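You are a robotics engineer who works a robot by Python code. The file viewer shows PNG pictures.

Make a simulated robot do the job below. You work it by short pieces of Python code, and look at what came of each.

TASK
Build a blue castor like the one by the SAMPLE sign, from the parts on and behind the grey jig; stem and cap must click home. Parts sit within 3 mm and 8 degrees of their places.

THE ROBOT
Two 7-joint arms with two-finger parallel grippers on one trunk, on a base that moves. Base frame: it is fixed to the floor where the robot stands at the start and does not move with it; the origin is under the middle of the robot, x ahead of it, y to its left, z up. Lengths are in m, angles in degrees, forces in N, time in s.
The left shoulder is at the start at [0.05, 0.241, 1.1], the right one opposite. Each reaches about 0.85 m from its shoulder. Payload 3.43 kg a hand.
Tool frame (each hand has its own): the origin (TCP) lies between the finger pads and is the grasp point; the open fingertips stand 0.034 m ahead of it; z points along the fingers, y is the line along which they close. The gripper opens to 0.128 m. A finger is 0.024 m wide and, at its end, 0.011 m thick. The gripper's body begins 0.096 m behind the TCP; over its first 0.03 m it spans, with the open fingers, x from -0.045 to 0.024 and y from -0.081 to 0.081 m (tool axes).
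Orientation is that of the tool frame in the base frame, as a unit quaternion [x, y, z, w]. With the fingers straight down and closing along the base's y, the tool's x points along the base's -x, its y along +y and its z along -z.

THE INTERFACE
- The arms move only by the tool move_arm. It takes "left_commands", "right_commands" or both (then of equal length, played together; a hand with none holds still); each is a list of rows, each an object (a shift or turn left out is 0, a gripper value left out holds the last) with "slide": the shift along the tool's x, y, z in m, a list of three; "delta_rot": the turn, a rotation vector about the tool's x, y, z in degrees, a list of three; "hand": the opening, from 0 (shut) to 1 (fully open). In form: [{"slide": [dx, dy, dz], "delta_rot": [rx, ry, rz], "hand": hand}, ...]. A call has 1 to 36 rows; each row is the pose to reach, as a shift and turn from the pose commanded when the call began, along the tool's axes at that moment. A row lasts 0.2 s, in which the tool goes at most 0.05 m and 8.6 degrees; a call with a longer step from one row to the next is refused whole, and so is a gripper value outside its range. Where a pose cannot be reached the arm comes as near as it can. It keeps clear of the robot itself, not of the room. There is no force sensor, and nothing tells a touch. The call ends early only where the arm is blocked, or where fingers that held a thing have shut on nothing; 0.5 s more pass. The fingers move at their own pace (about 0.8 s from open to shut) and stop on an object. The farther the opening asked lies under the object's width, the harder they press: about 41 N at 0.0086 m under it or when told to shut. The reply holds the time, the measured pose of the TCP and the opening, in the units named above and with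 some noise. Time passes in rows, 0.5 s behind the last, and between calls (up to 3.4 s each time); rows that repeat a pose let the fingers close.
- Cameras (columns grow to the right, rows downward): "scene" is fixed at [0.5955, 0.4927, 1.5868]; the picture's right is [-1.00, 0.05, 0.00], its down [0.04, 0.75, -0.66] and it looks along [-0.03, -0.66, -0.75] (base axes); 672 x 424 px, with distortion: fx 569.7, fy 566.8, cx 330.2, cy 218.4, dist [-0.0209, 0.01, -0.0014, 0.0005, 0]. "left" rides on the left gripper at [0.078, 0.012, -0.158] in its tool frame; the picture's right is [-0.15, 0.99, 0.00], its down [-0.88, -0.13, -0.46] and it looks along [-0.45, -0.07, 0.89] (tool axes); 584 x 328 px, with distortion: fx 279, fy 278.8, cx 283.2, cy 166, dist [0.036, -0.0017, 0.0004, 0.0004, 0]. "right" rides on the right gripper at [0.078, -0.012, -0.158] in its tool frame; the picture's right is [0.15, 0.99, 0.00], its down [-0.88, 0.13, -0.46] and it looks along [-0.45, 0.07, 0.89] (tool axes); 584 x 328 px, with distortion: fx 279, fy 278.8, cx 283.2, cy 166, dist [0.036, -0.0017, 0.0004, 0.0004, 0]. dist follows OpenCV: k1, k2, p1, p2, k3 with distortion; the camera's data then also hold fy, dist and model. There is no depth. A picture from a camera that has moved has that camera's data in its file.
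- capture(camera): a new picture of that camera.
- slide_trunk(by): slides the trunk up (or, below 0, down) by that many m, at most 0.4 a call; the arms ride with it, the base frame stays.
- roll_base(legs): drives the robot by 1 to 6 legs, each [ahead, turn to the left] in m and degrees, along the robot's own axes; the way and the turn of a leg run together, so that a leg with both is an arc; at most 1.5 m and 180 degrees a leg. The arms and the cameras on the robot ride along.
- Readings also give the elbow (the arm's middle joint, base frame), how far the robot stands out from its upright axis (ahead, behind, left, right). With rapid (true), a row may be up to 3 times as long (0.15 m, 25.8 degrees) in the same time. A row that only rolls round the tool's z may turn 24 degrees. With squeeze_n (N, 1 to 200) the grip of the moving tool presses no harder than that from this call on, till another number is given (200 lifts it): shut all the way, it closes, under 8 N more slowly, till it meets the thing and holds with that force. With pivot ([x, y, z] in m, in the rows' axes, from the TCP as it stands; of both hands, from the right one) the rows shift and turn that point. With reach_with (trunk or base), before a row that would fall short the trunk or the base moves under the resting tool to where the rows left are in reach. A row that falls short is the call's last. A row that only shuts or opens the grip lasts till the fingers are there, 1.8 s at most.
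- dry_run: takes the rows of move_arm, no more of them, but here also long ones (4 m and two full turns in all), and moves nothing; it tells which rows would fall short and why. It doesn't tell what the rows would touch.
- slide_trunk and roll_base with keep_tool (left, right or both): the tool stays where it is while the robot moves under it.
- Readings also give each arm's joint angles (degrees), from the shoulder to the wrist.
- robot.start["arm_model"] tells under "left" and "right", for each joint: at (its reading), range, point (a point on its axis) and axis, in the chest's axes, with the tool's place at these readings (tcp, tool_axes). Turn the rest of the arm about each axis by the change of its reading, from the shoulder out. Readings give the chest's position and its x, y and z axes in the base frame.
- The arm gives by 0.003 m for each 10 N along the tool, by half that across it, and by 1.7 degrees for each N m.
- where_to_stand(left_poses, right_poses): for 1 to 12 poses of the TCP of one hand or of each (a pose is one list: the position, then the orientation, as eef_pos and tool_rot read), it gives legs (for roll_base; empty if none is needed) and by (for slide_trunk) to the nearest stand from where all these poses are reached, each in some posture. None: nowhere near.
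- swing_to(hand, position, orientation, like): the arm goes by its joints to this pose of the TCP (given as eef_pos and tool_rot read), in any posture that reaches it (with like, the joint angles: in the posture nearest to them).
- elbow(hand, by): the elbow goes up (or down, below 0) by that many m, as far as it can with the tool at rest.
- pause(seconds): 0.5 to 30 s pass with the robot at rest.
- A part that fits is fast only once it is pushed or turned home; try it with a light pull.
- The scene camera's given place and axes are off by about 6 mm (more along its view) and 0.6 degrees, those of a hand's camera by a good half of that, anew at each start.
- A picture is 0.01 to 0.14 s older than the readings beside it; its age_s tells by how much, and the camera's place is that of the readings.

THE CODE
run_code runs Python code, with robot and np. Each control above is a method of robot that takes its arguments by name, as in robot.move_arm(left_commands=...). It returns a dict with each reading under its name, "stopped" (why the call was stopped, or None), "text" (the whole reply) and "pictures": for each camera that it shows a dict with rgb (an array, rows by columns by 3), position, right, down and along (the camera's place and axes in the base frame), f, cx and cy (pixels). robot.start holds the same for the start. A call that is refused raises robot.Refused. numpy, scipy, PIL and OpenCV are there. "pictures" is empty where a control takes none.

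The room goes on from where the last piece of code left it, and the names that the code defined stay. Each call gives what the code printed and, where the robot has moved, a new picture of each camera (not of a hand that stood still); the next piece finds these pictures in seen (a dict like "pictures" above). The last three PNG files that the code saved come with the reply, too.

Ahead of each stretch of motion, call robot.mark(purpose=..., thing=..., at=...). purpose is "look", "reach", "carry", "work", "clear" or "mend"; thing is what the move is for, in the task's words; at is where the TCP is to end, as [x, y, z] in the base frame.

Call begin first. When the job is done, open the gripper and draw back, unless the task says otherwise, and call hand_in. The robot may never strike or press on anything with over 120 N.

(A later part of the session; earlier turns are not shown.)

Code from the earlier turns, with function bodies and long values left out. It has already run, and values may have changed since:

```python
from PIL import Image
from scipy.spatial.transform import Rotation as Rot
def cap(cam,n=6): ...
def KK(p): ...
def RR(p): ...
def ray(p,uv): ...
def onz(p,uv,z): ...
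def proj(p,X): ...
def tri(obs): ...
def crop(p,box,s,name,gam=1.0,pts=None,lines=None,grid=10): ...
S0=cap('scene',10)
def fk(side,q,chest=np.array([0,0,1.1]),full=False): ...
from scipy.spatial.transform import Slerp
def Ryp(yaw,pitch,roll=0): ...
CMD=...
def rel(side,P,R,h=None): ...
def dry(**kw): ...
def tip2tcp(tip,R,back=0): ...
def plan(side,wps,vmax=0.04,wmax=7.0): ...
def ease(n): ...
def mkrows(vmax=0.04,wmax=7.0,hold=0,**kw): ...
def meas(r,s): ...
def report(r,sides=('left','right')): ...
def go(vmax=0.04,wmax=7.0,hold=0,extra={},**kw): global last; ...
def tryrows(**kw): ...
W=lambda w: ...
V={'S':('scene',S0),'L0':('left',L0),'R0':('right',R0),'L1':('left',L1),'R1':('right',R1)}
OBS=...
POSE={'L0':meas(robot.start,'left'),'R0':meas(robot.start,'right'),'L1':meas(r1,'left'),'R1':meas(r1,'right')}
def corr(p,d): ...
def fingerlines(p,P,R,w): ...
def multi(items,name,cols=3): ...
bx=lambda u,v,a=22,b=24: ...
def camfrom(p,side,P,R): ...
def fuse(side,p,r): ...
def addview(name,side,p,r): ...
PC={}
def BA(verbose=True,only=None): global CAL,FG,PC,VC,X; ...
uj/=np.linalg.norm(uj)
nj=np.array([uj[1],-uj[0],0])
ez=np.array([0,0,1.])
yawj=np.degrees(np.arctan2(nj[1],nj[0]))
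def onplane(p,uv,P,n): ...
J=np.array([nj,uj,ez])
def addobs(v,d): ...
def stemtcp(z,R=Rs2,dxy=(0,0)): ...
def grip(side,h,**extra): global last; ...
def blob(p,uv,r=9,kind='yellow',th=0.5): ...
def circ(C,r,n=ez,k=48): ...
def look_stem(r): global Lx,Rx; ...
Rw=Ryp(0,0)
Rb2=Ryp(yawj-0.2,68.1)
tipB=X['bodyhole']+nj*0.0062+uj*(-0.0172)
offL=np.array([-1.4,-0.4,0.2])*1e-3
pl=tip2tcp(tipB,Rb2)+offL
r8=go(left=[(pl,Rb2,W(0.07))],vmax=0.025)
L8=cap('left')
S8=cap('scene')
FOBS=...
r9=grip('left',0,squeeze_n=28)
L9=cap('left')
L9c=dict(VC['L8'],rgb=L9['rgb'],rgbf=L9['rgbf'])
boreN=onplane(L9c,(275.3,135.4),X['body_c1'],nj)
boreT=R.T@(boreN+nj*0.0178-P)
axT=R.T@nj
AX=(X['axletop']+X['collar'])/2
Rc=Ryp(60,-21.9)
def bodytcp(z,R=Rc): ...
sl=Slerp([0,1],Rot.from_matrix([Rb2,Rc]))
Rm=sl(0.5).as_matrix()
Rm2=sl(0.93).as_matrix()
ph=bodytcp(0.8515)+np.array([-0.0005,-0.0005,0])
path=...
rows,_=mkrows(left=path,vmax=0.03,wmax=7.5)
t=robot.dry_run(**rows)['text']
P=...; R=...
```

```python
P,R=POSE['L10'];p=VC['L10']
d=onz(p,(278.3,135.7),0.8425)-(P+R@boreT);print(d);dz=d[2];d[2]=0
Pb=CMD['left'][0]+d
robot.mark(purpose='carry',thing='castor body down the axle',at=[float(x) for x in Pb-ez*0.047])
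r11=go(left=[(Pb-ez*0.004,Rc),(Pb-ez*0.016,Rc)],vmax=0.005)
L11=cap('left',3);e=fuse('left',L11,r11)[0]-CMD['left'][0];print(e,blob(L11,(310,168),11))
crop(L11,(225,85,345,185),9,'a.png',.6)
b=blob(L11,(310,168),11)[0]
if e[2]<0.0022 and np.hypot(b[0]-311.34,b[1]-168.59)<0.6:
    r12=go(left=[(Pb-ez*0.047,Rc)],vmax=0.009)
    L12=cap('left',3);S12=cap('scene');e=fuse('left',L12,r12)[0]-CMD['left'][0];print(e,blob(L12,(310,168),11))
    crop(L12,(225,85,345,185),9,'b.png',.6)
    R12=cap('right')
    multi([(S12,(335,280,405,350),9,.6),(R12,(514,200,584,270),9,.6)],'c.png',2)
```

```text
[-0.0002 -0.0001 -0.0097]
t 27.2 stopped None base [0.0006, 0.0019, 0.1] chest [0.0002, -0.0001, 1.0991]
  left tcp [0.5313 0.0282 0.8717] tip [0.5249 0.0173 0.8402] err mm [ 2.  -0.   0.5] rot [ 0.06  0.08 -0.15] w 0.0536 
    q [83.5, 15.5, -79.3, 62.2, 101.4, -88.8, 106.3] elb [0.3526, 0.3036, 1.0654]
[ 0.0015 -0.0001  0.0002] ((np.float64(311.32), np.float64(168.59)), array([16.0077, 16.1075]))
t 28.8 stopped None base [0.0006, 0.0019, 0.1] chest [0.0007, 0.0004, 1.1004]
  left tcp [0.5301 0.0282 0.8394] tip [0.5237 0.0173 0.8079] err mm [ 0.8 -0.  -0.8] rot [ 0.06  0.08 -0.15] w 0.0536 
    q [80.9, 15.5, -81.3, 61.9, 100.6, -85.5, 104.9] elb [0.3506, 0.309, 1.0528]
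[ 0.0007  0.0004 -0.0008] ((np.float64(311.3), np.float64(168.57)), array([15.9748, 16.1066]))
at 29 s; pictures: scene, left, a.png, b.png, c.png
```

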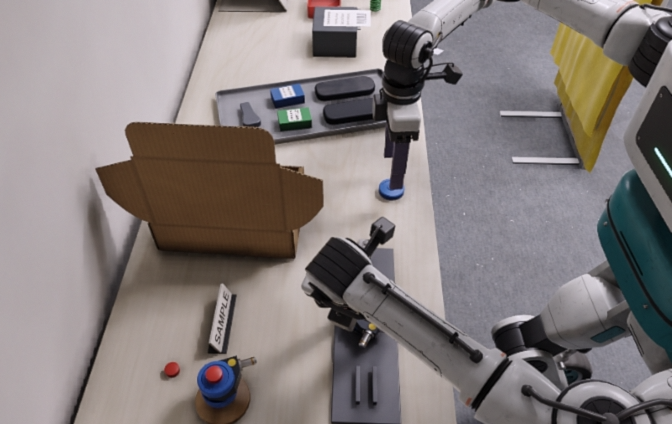

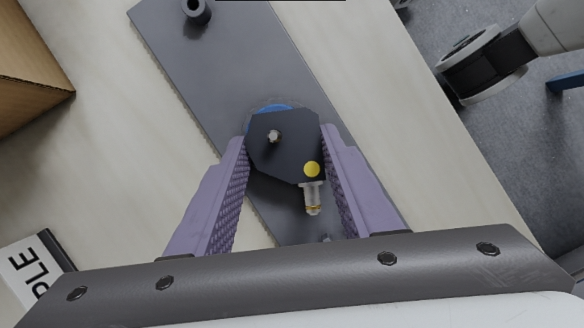

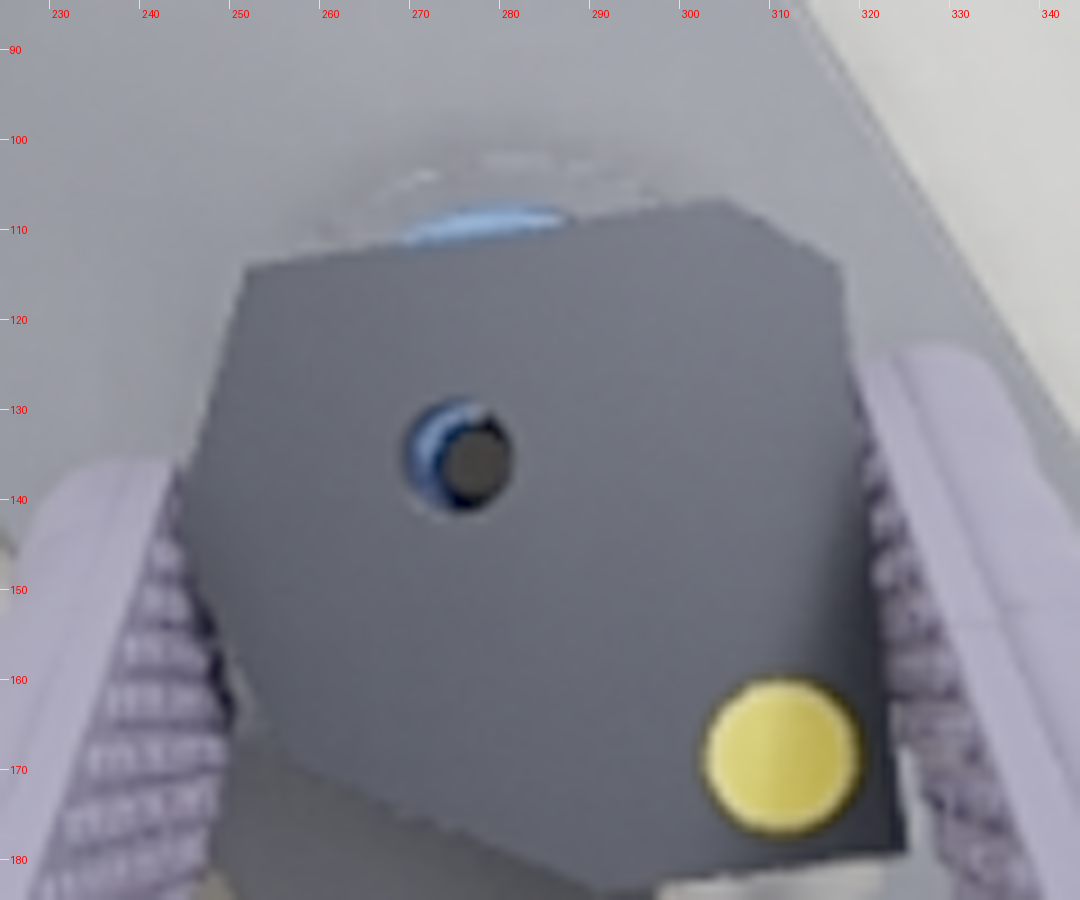

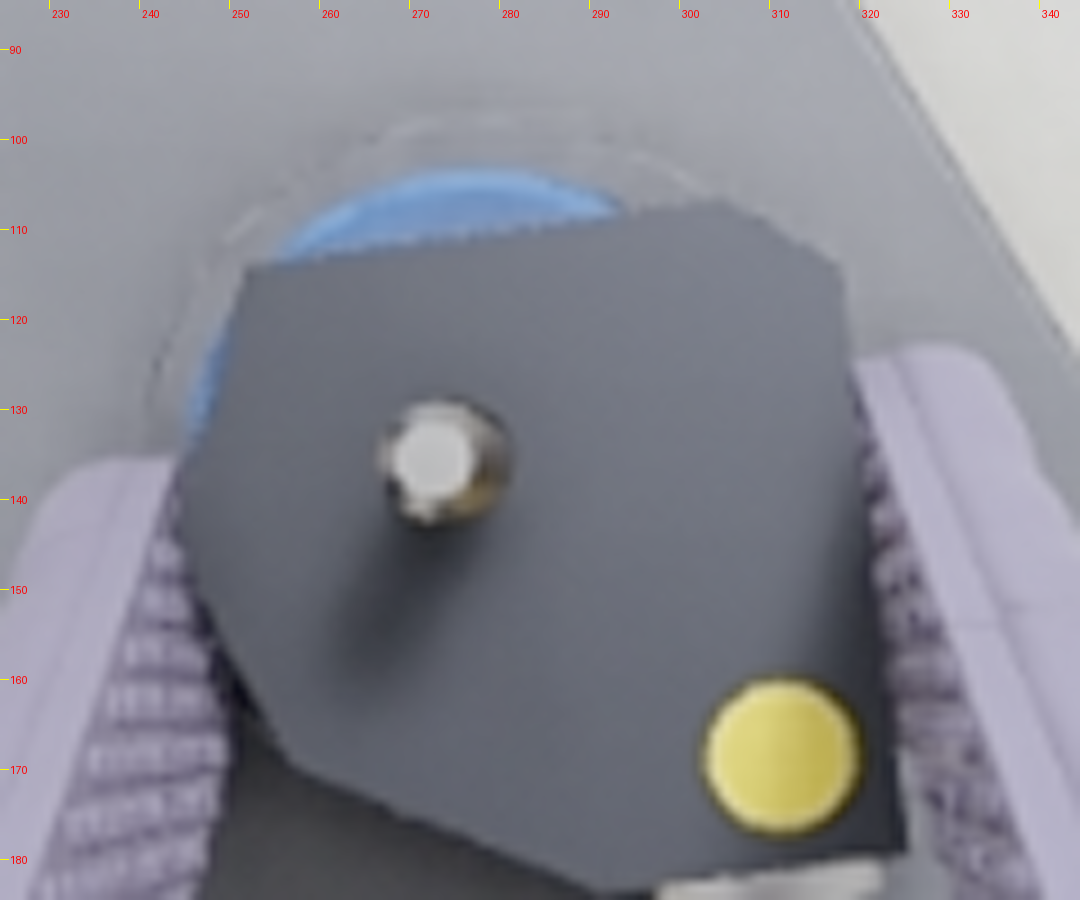

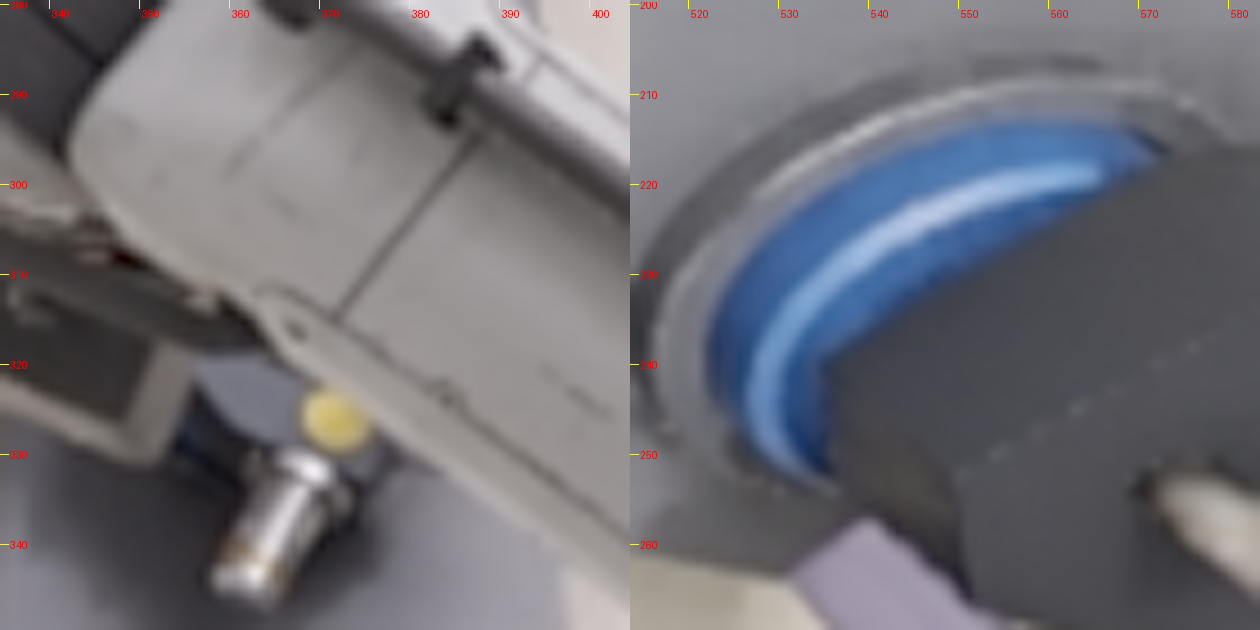

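```python
addview('L12','left',L12,r12)
Sc=VC['S']
print('dot',tri([(VC['L12'],(311.3,168.57)),(Sc,blob(S12,(372,326),6)[0])]),'bore bottom',POSE['L12'][0]+POSE['L12'][1]@boreT)
p=VC['L8'];vd=np.array([AX[0],AX[1],0])-p['position'];vd[2]=0
print('wheel top',onplane(p,(125.8,151),AX,vd),'collar top',onplane(p,(129.9,158.2),AX,vd),'wheel bottom',onplane(p,(124,140.5),AX,vd))
SC=X['scap'];vd=SC-p['position'];vd[2]=0
for uv in [(323.5,136.3),(325,146.3),(326.5,158.6),(328,168.3)]: print('sample',onplane(p,uv,SC,vd)[2])
p=VC['L2']
for uv in [(317,122),(318,130),(319,141.6),(320,149.7),(306.6,158)]: print('sample L2',onplane(p,uv,SC,vd)[2])
```

```text
dot (array([0.518 , 0.0426, 0.822 ]), [array([-0.2,  0.1]), array([0.1, 0. ])]) bore bottom [0.5234 0.0093 0.8037]
wheel top [0.5227 0.0083 0.8002] collar top [0.5237 0.0096 0.8058] wheel bottom [0.5228 0.0084 0.7924]
sample 0.8094319590562044
sample 0.8241331175312492
sample 0.8422734518887052
sample 0.856735506113073
sample L2 0.8094006650400342
sample L2 0.8227694485458488
sample L2 0.8421782091777948
sample L2 0.8558862363943276
sample L2 0.8668439705769204
at 29 s; pictures: none, as the robot has not moved
```

```python
robot.mark(purpose='carry',thing='castor body down onto the lower wheel',at=[float(x) for x in Pb-ez*0.0515])
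r13=go(left=[(Pb-ez*0.0515,Rc)],vmax=0.004)
L13=cap('left',4);S13=cap('scene');addview('L13','left',L13,r13)
b=blob(L13,(310,168),11)[0]
print(b,'dot',tri([(VC['L13'],b),(Sc,blob(S13,(372,326),6)[0])]),'bore bottom',POSE['L13'][0]+POSE['L13'][1]@boreT)
p=VC['L10']
print('leg foot',onz(p,(538,88),0),'wheel',onz(p,(428,70),0.08),onz(p,(452,105),0.08),onz(p,(480,35),0.08),onz(p,(510,72),0.08),'wheel2',onz(p,(390,15),0.08))
print('right leg foot',onz(VC['L0'],(133,80),0),onz(VC['R0'],(193,47),0))
print('wheel scene',onz(Sc,(555,385),0.08),onz(Sc,(520,340),0.2),'L0',onz(VC['L0'],(175,4),0.08),'R0',onz(VC['R0'],(410,17),0.08))
print('table edge',onz(p,(365,5),0.78),onz(p,(495,222),0.78))
crop(VC['L10'],(350,0,584,230),5,'a.png',.7,grid=20)
```

```text
t 29.6 stopped None base [0.0006, 0.0019, 0.1] chest [0.0003, 0.0004, 1.1005]
  left tcp [0.5298 0.0283 0.8384] tip [0.5234 0.0172 0.8069] err mm [0.5 0.1 2.7] rot [-0.21  0.05 -0.22] w 0.0536 
    q [80.6, 15.5, -81.3, 61.6, 100.5, -85.4, 104.4] elb [0.3479, 0.3046, 1.0548]
(np.float64(311.3), np.float64(168.58)) dot (array([0.5184, 0.043 , 0.8193]), [array([-0.6,  0.3]), array([0.3, 0. ])]) bore bottom [0.5234 0.0095 0.8027]
leg foot [-0.2432  0.3906  0.    ] wheel [0.0404 0.1039 0.08  ] [0.0455 0.2448 0.08  ] [-0.1434  0.1152  0.08  ] [-0.1499  0.2685  0.08  ] wheel2 [ 0.035  -0.1143  0.08  ]
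right leg foot [ 0.4032 -0.5479  0.    ] [ 0.3982 -0.5473  0.    ]
wheel scene [-0.0529 -0.1718  0.08  ] [ 0.0541 -0.2533  0.2   ] L0 [ 0.1572 -0.2447  0.08  ] R0 [0.1745 0.2623 0.08  ]
table edge [ 0.3869 -0.0389  0.78  ] [0.4107 0.2045 0.78  ]
at 30 s; pictures: scene, a.png
```

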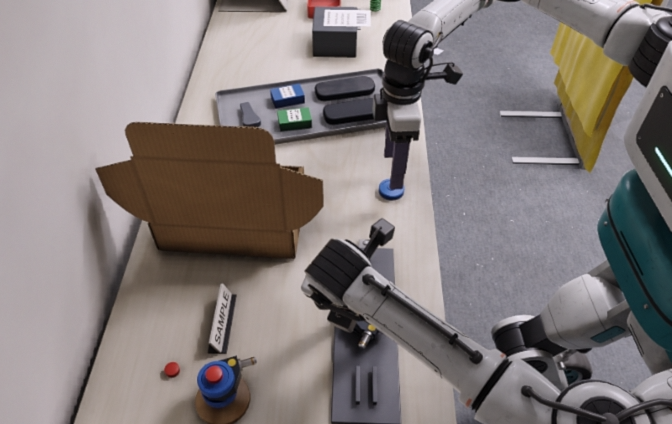

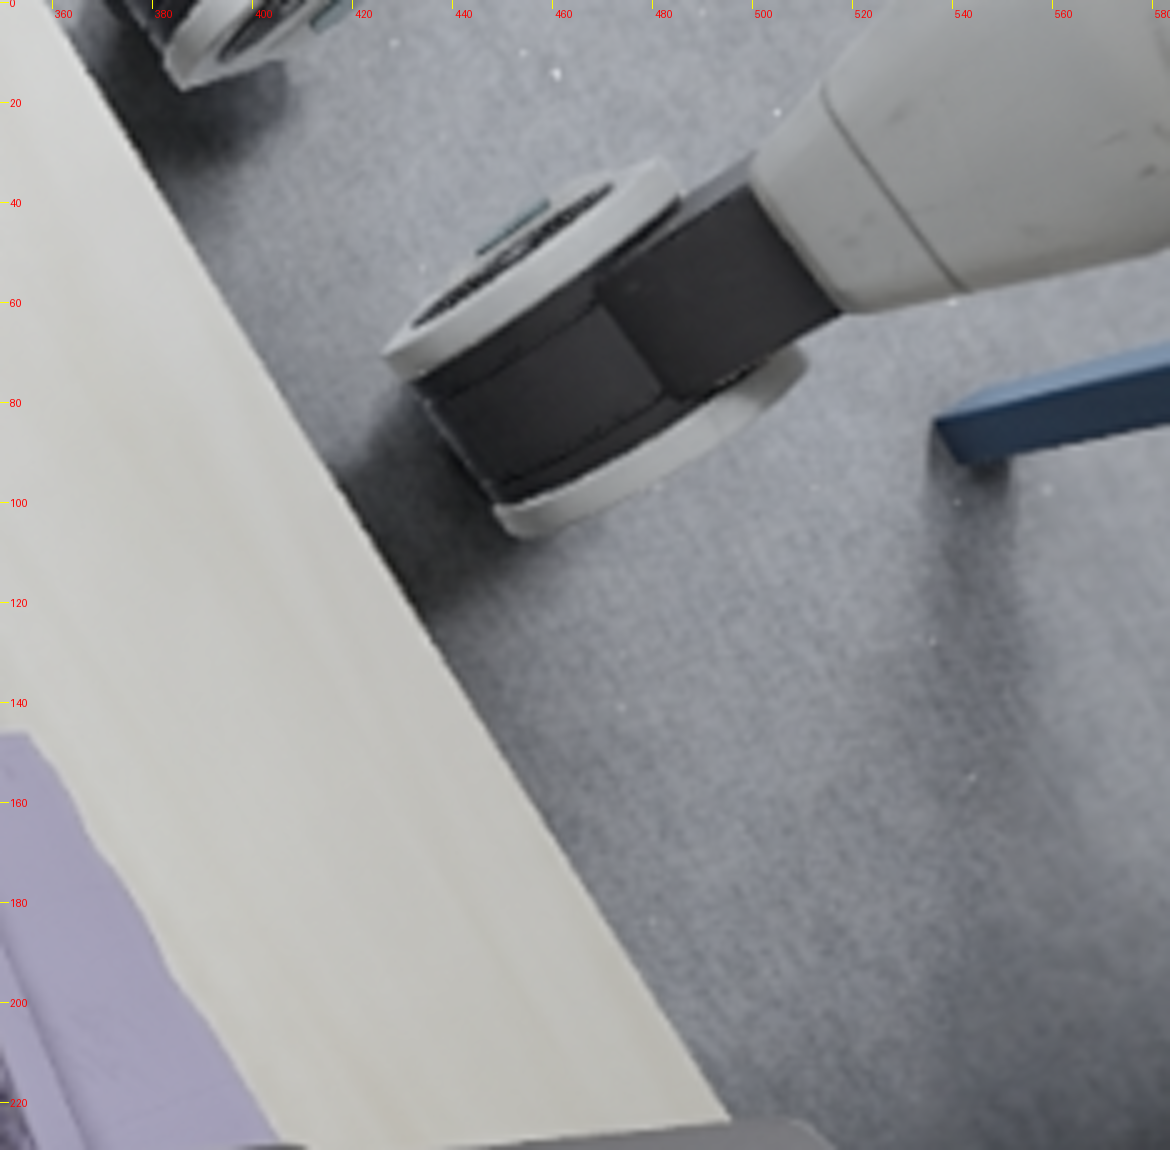

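```python
Pe=Pb-ez*0.048
park=np.array([0.47,0.205,0.95]);Rp=Ryp(-20,8)
robot.mark(purpose='clear',thing='castor body',at=[float(x) for x in park])
row=rel('left',Pe,Rc,W(0.074))
r=robot.move_arm(left_commands=[row,row]);CMD['left']=[Pe,Rc,W(0.074)];report(r,['left'])
assert r['left_gripper_width']>0.065
Wh=X['wheelhole']
pw=np.array([Wh[0]-0.0008,Wh[1]+0.0007,0.783+0.034])
kw=dict(left=[(Pe+[0.003,0.006,0.05],Rc,W(0.074)),([0.515,0.09,0.935],Ryp(30,-12),W(0.065)),(park,Rp,W(0.042))],right=[(pw,Rw,W(0.066))])
rows,_=mkrows(**kw,wmax=8);t=robot.dry_run(**rows)['text'];print(len(rows['left_commands']),t)
if t.startswith('every'):
    robot.mark(purpose='reach',thing='loose blue wheel (right hand); the left hand draws back from the body',at=[float(x) for x in pw])
    r14=go(**kw,wmax=8)
    L14=cap('left');R14=cap('right');S14=cap('scene');addview('L14','left',L14,r14);addview('R14','right',R14,r14)
    u,v=proj(VC['L14'],AX)[0]
    multi([(S14,(330,280,405,355),9,.6),(L14,(int(u)-37,int(v)-37,int(u)+38,int(v)+38),9,.6)],'a.png',2)
    u,v=proj(VC['R14'],Wh)[0]
    crop(VC['R14'],bx(u,v,65,50),10,'b.png',0.8,lines=[proj(VC['R14'],circ(Wh,.025)),proj(VC['R14'],circ(Wh,.0045))])
```

```text
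t 30.4 stopped None base [0.0006, 0.0019, 0.1] chest [0.0006, 0.0004, 1.1004]
  left tcp [0.53   0.0288 0.8397] tip [0.5236 0.0177 0.8082] err mm [0.7 0.6 0.5] rot [-0.31 -0.   -0.2 ] w 0.074 
    q [80.7, 15.6, -81.1, 61.8, 100.5, -85.5, 104.6] elb [0.3489, 0.3062, 1.0534]
15 every row is in reach
t 34.0 stopped None base [0.0006, 0.0019, 0.1] chest [-0.0002, -0.0001, 1.1034]
  left tcp [0.4713 0.2051 0.9498] tip [0.4757 0.2034 0.9161] err mm [ 1.3  0.1 -0.2] rot [-0.22  0.13  0.36] w 0.0411 
    q [92.0, 47.6, -77.7, 105.9, 90.2, -96.5, 38.5] elb [0.2734, 0.4571, 1.1153]
  right tcp [ 0.4442 -0.2814  0.8168] tip [ 0.4443 -0.2813  0.7828] err mm [-1.6 -0.9 -0.2] rot [ 0.23 -0.11 -0.23] w 0.0656 
    q [88.8, 57.3, -97.5, 105.8, -93.0, 81.8, -131.1] elb [0.232, -0.4938, 1.0969]
at 34 s; pictures: scene, right, left, a.png, b.png
```

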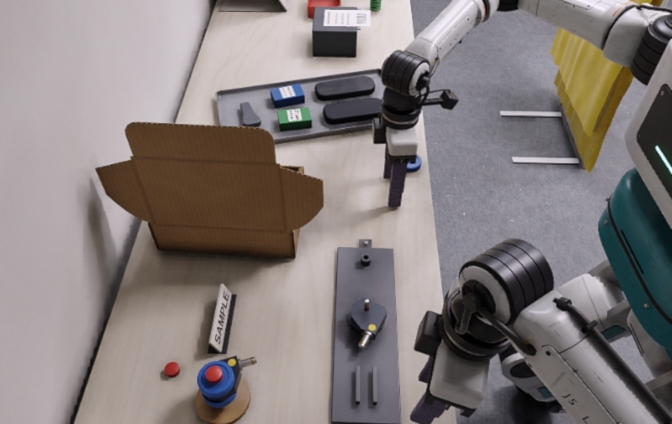

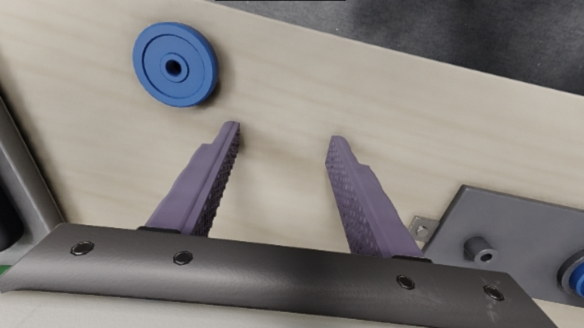

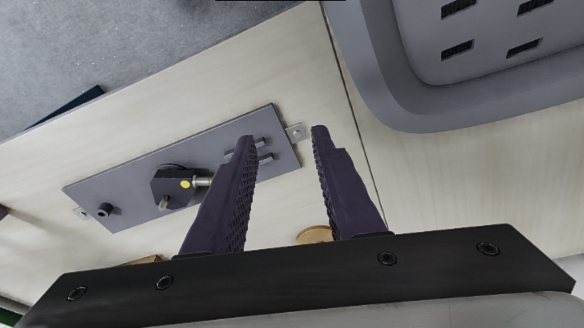

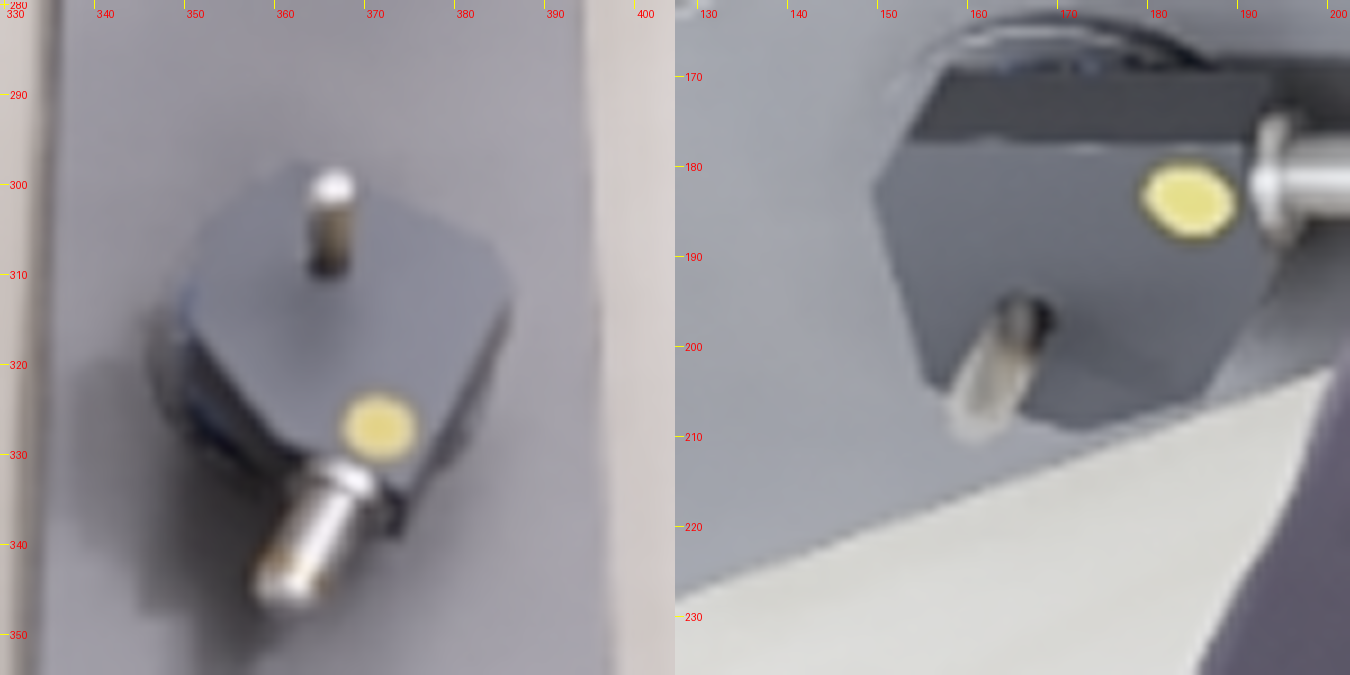

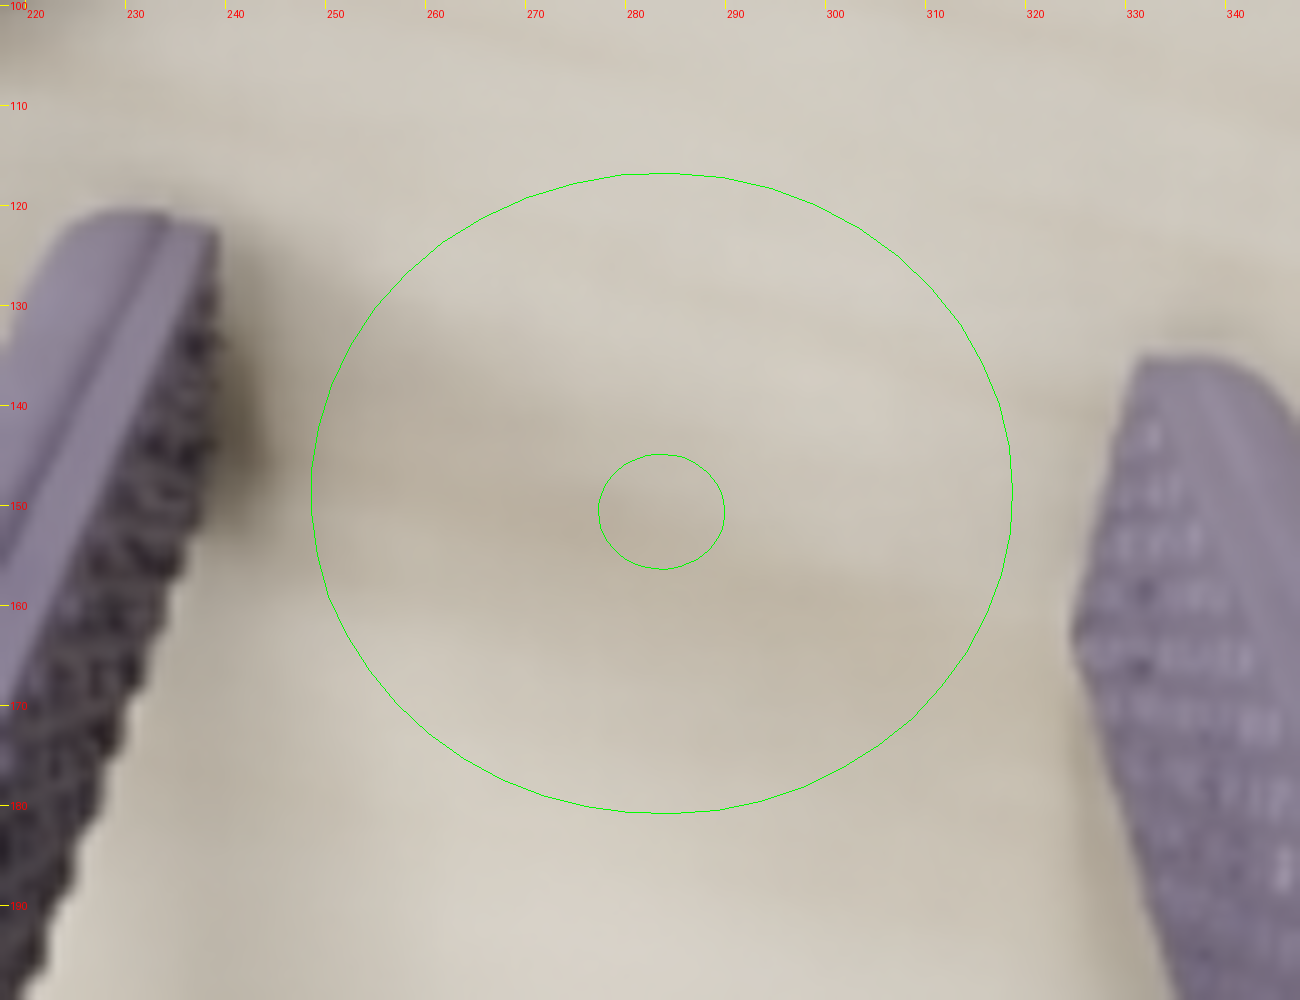

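```python
print([np.round(r_['slide'],4).tolist() for r_ in rows['right_commands']][::3],rows['right_commands'][-1])
print(r14['text'])
p=VC['R14']
W2=onz(p,(173.2,67.8),0.7932);print(W2,W2-Wh)
crop(p,(120,10,235,120),10,'a.png',0.8,lines=[proj(p,circ(W2,.025)),proj(p,circ(W2,.0045))])
Sx=dict(Sc,rgbf=S14['rgbf'])
crop(Sx,(375,135,445,215),12,'b.png',0.8,lines=[proj(Sx,circ(W2,.025))])
print('dot',tri([(VC['L14'],blob(L14,(185,184),7)[0]),(Sc,blob(S14,(372,327),6)[0])]))
d=np.abs(S14['rgbf']-S0['rgbf']).sum(2);Image.fromarray(np.clip(d*2,0,255).astype(np.uint8)).resize((1344,848)).save('c.png')
```

```text
[[0.0, 0.0, 0.0007], [0.0002, 0.0001, 0.0108], [0.0005, 0.0003, 0.0238], [0.0007, 0.0004, 0.0368], [0.0009, 0.0006, 0.0491]] {'slide': [0.000995278729697402, 0.000620685155664713, 0.051999999999999935], 'delta_rot': [0.0, 0.0, 0.0], 'hand': 0.515625}
time: 34.0
left_eef_pos: [0.4713, 0.2051, 0.9498]
left_tool_rot: [0.17, 0.983, -0.014, 0.068]
left_gripper_width: 0.0411
left_joint angles: [92.0, 47.6, -77.7, 105.9, 90.2, -96.5, 38.5]
left_elbow: [0.2734, 0.4571, 1.1153]
right_eef_pos: [0.4442, -0.2814, 0.8168]
right_tool_rot: [0.002, 1.0, 0.002, 0.001]
right_gripper_width: 0.0656
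right_joint angles: [88.8, 57.3, -97.5, 105.8, -93.0, 81.8, -131.1]
right_elbow: [0.232, -0.4938, 1.0969]
left joints allow a turn about the tool's z of: [210.0, -130.0]
right joints allow a turn about the tool's z of: [300.0, -40.0]
trunk travel left (down, up): [-0.271, 0.13]
robot x, y, heading: [0.0006, 0.0019, 0.1]
stands out: [0.506, 0.28, 0.523, 0.557]
chest position: [-0.0002, -0.0001, 1.1034]
chest axes: [[1.0, 0.0, 0.0], [0.0, 1.0, 0.0], [0.0, 0.0, 1.0]]
[ 0.4008 -0.3564  0.7932] [-0.0458 -0.0752  0.    ]
dot (array([0.5182, 0.0426, 0.819 ]), [array([-0.1,  0.1]), array([-0. ,  0.1])])
at 34 s; pictures: a.png, b.png, c.png
```

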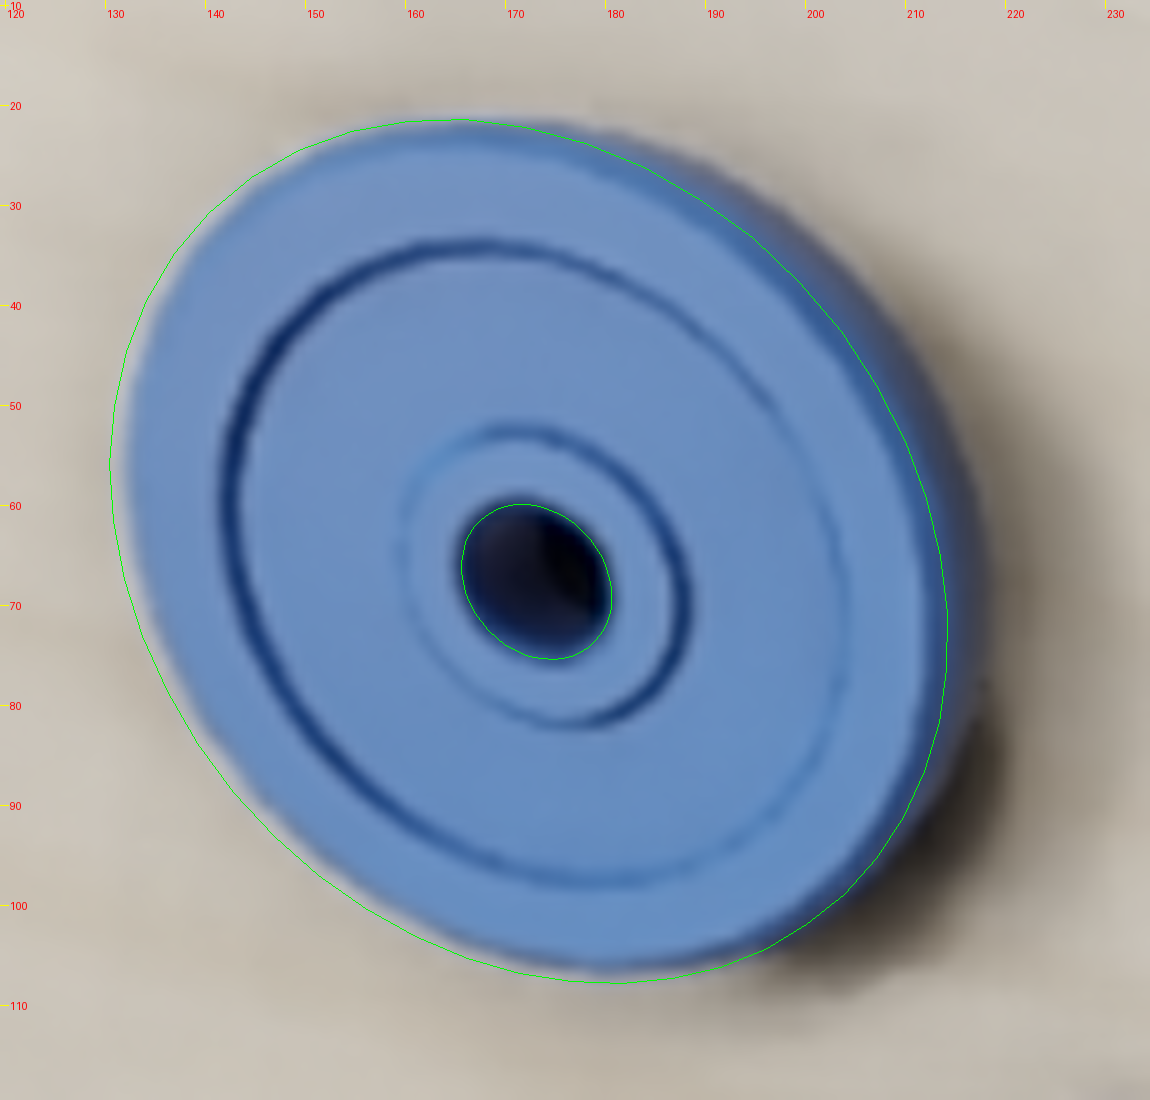

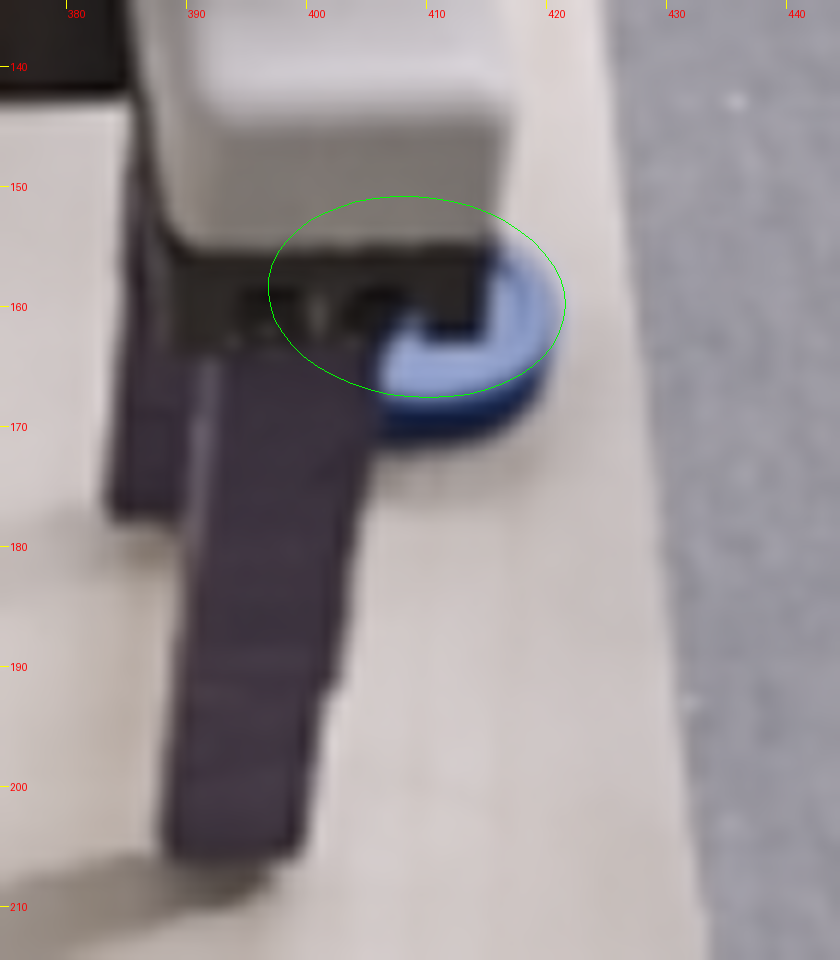

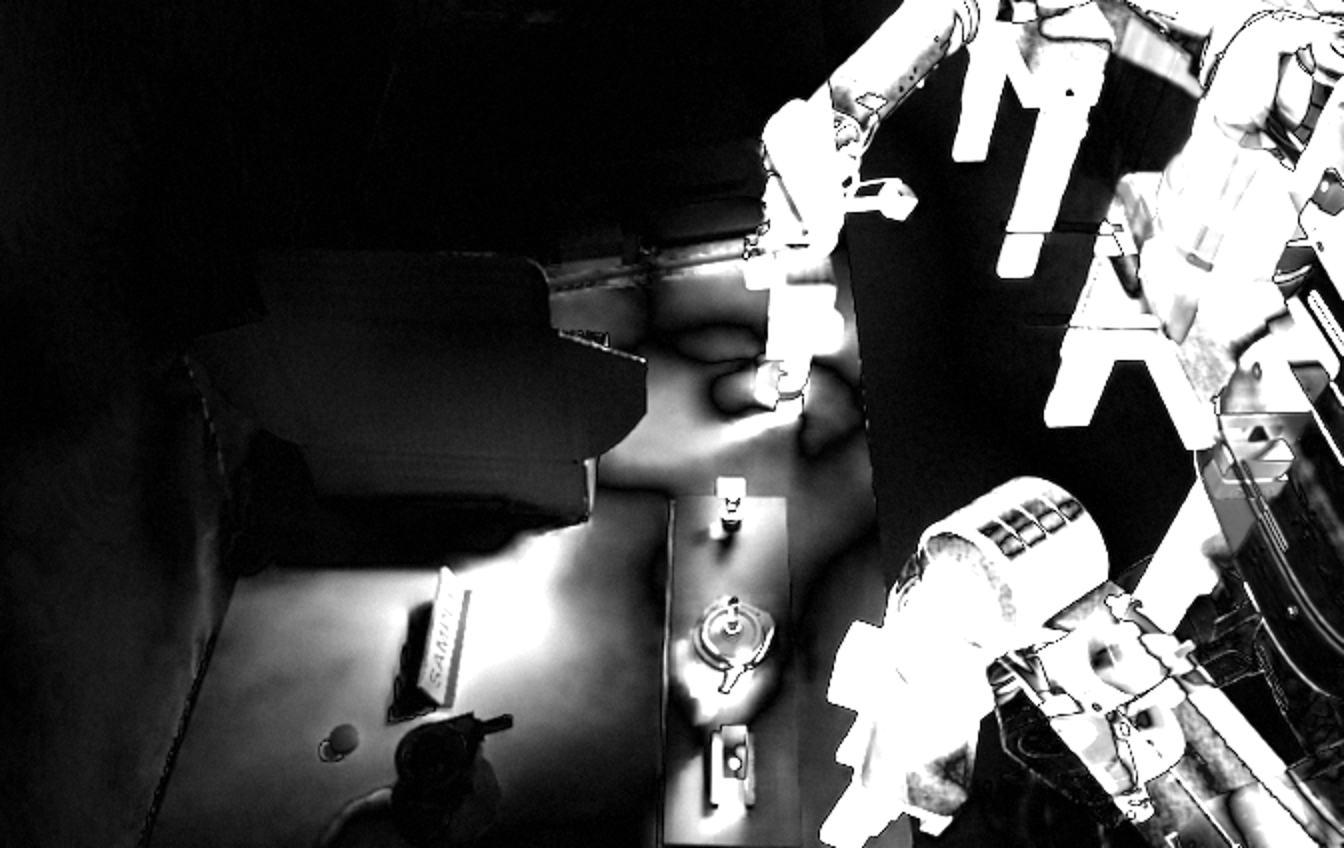

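```python
print('tray edge',onz(p,(0,92),0.795),onz(p,(66,222),0.795))
pw=np.array([W2[0]+0.0005,W2[1]+0.0005,0.783+0.034])
P0=CMD['right'][0].copy()
path=[(P0+[-0.002,-0.003,0.024],Rw,W(0.07)),((P0+pw)/2+ez*0.038,Rw,W(0.07)),(pw+ez*0.028,Rw,W(0.07)),(pw,Rw,W(0.07))]
rows,_=mkrows(right=path,vmax=0.02);t=robot.dry_run(**rows)['text'];print(len(rows['right_commands']),t)
if t.startswith('every'):
    robot.mark(purpose='mend',thing='loose blue wheel, which has shifted: reach for it at its new place',at=[float(x) for x in pw])
    r15=go(right=path,vmax=0.02)
    R15=cap('right');addview('R15','right',R15,r15);p=VC['R15']
    u,v=proj(p,W2)[0]
    crop(p,bx(u,v,65,50),10,'b.png',0.8,lines=[proj(p,circ(W2,.025)),proj(p,circ(W2,.0045))])
```

```text
tray edge [ 0.4313 -0.4611  0.795 ] [ 0.5317 -0.4436  0.795 ]
10 every row is in reach
t 36.3 stopped None base [0.0006, 0.0019, 0.1] chest [-0.0002, -0.0001, 1.1034]
  right tcp [ 0.4002 -0.3558  0.8161] tip [ 0.4002 -0.3557  0.7821] err mm [-1.1  0.1 -0.9] rot [ 0.23  0.   -0.23] w 0.0704 
    q [87.4, 72.9, -96.6, 112.5, -94.1, 81.8, -139.9] elb [0.1612, -0.532, 1.0944]
at 36 s; pictures: scene, right, b.png
```

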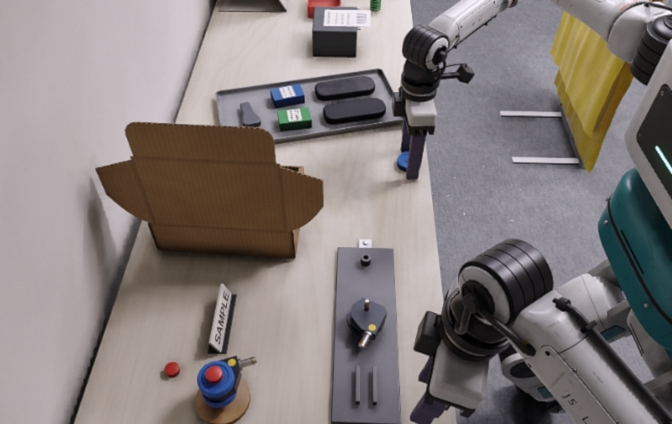

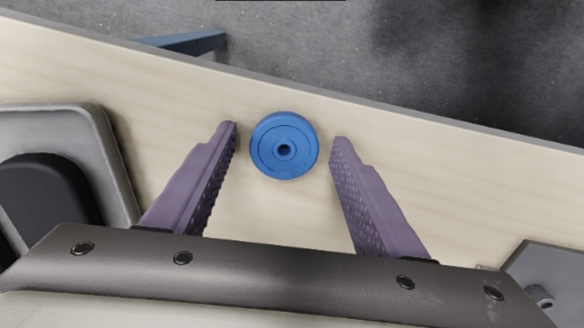

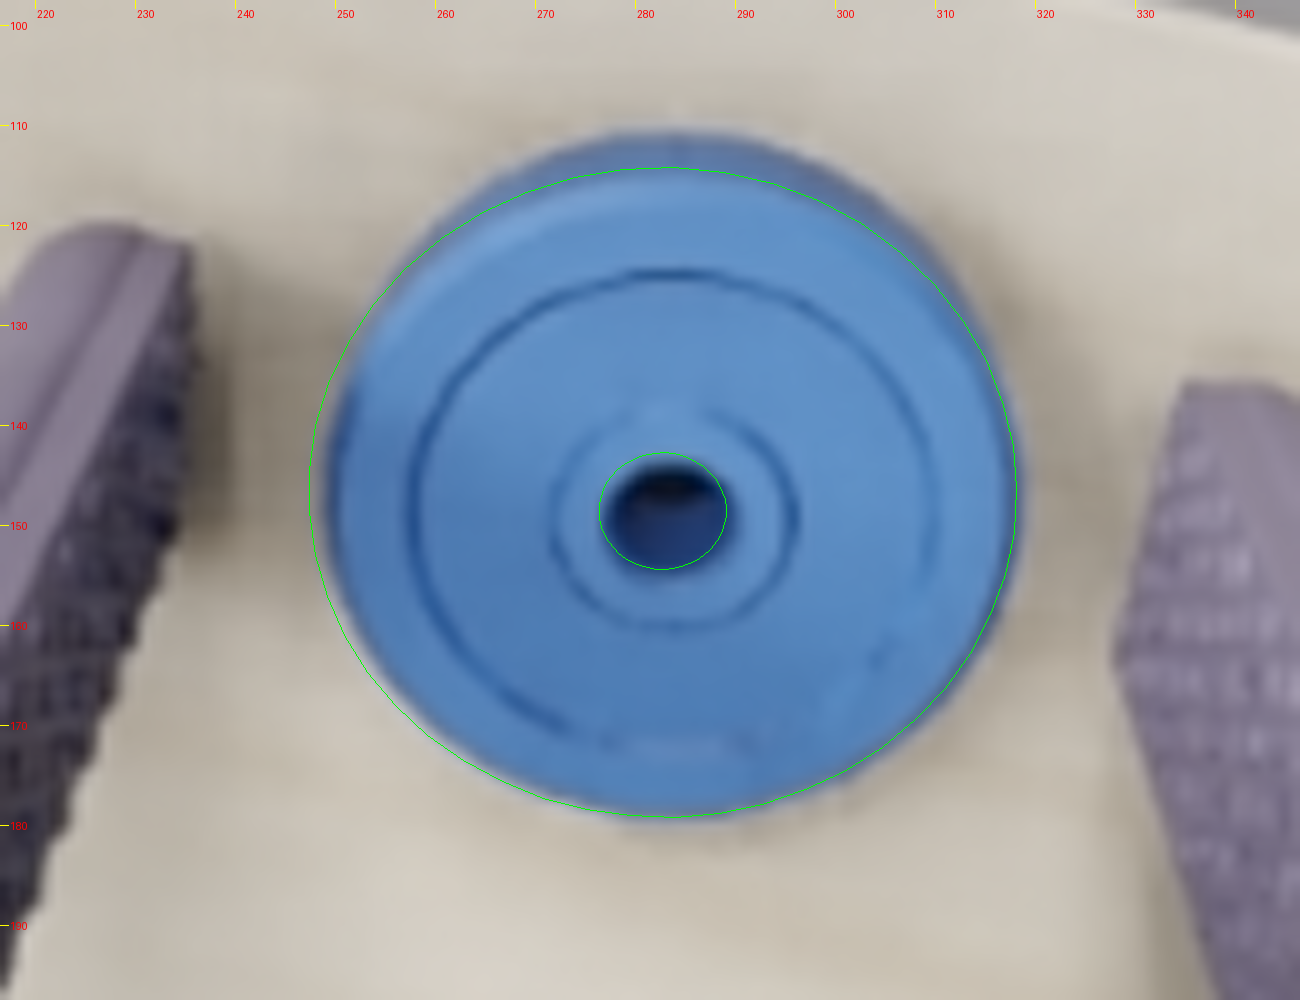

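```python
robot.mark(purpose='reach',thing='loose blue wheel',at=[float(x) for x in pw])
r16=grip('right',0,squeeze_n=28)
R16=cap('right',4)
hb=blob(R16,(283,149),9,'dark',0.3);print(hb)
assert 0.045<r16['right_gripper_width']<0.053
P,R=POSE['R15']
whT=R.T@(onz(VC['R15'],hb[0],0.7932)-P);print('wheel top centre in tool',whT)
ph=np.array([AX[0],AX[1],0.8425+0.0137+0.006])-Rw@whT+[0.0006,0,0]
path=[(pw+[0.002,0.004,0.04],Rw),(np.array([0.465,-0.17,0.915]),Rw),(ph+[-0.008,-0.025,0.018],Rw),(ph,Rw)]
rows,_=mkrows(right=path);t=robot.dry_run(**rows)['text'];print(len(rows['right_commands']),t)
if t.startswith('every'):
    robot.mark(purpose='carry',thing='blue wheel onto the axle',at=[float(x) for x in ph])
    r17=go(right=path)
    R17=cap('right');L17=cap('left');S17=cap('scene');addview('R17','right',R17,r17);p=VC['R17']
    P,R=POSE['R17'];print('wheel top',P+R@whT,AX,blob(R17,(283,149),9,'dark',0.3))
    crop(p,(60,20,520,260),3,'a.png',0.7,grid=20,pts=proj(p,[X[k] for k in X if k.startswith(('jig','wall','screw'))]))
    multi([(S17,(330,260,405,335),9,.6),(L17,(115,170,190,245),9,.6)],'b.png',2)
```

```text
t 37.8 stopped None base [0.0006, 0.0019, 0.1] chest [-0.0002, -0.0001, 1.1034]
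  right tcp [ 0.4017 -0.3556  0.8161] tip [ 0.4017 -0.3555  0.7821] err mm [ 0.4  0.3 -0.9] rot [ 0.11  0.   -0.23] w 0.0487 
    q [87.4, 72.8, -96.6, 112.3, -94.1, 81.8, -140.0] elb [0.1596, -0.5301, 1.0949]
((np.float64(283.1), np.float64(149.7)), array([12.3199, 14.4462]))
wheel top centre in tool [-0.0005  0.      0.0235]
14 every row is in reach
t 40.8 stopped None base [0.0006, 0.0019, 0.1] chest [0.0006, 0.0006, 1.0998]
  right tcp [0.5217 0.0091 0.885 ] tip [0.5217 0.0092 0.851 ] err mm [-2.  -0.4 -0.7] rot [ 0.11  0.   -0.23] w 0.0487 
    q [94.3, 4.2, -92.9, 65.3, -84.9, 89.4, -118.8] elb [0.3587, -0.2436, 1.1246]
wheel top [0.5231 0.0089 0.8622] [0.5236 0.0095 0.824 ] ((np.float64(282.99), np.float64(149.5)), array([11.7564, 14.0434]))
at 41 s; pictures: scene, right, a.png, b.png
```

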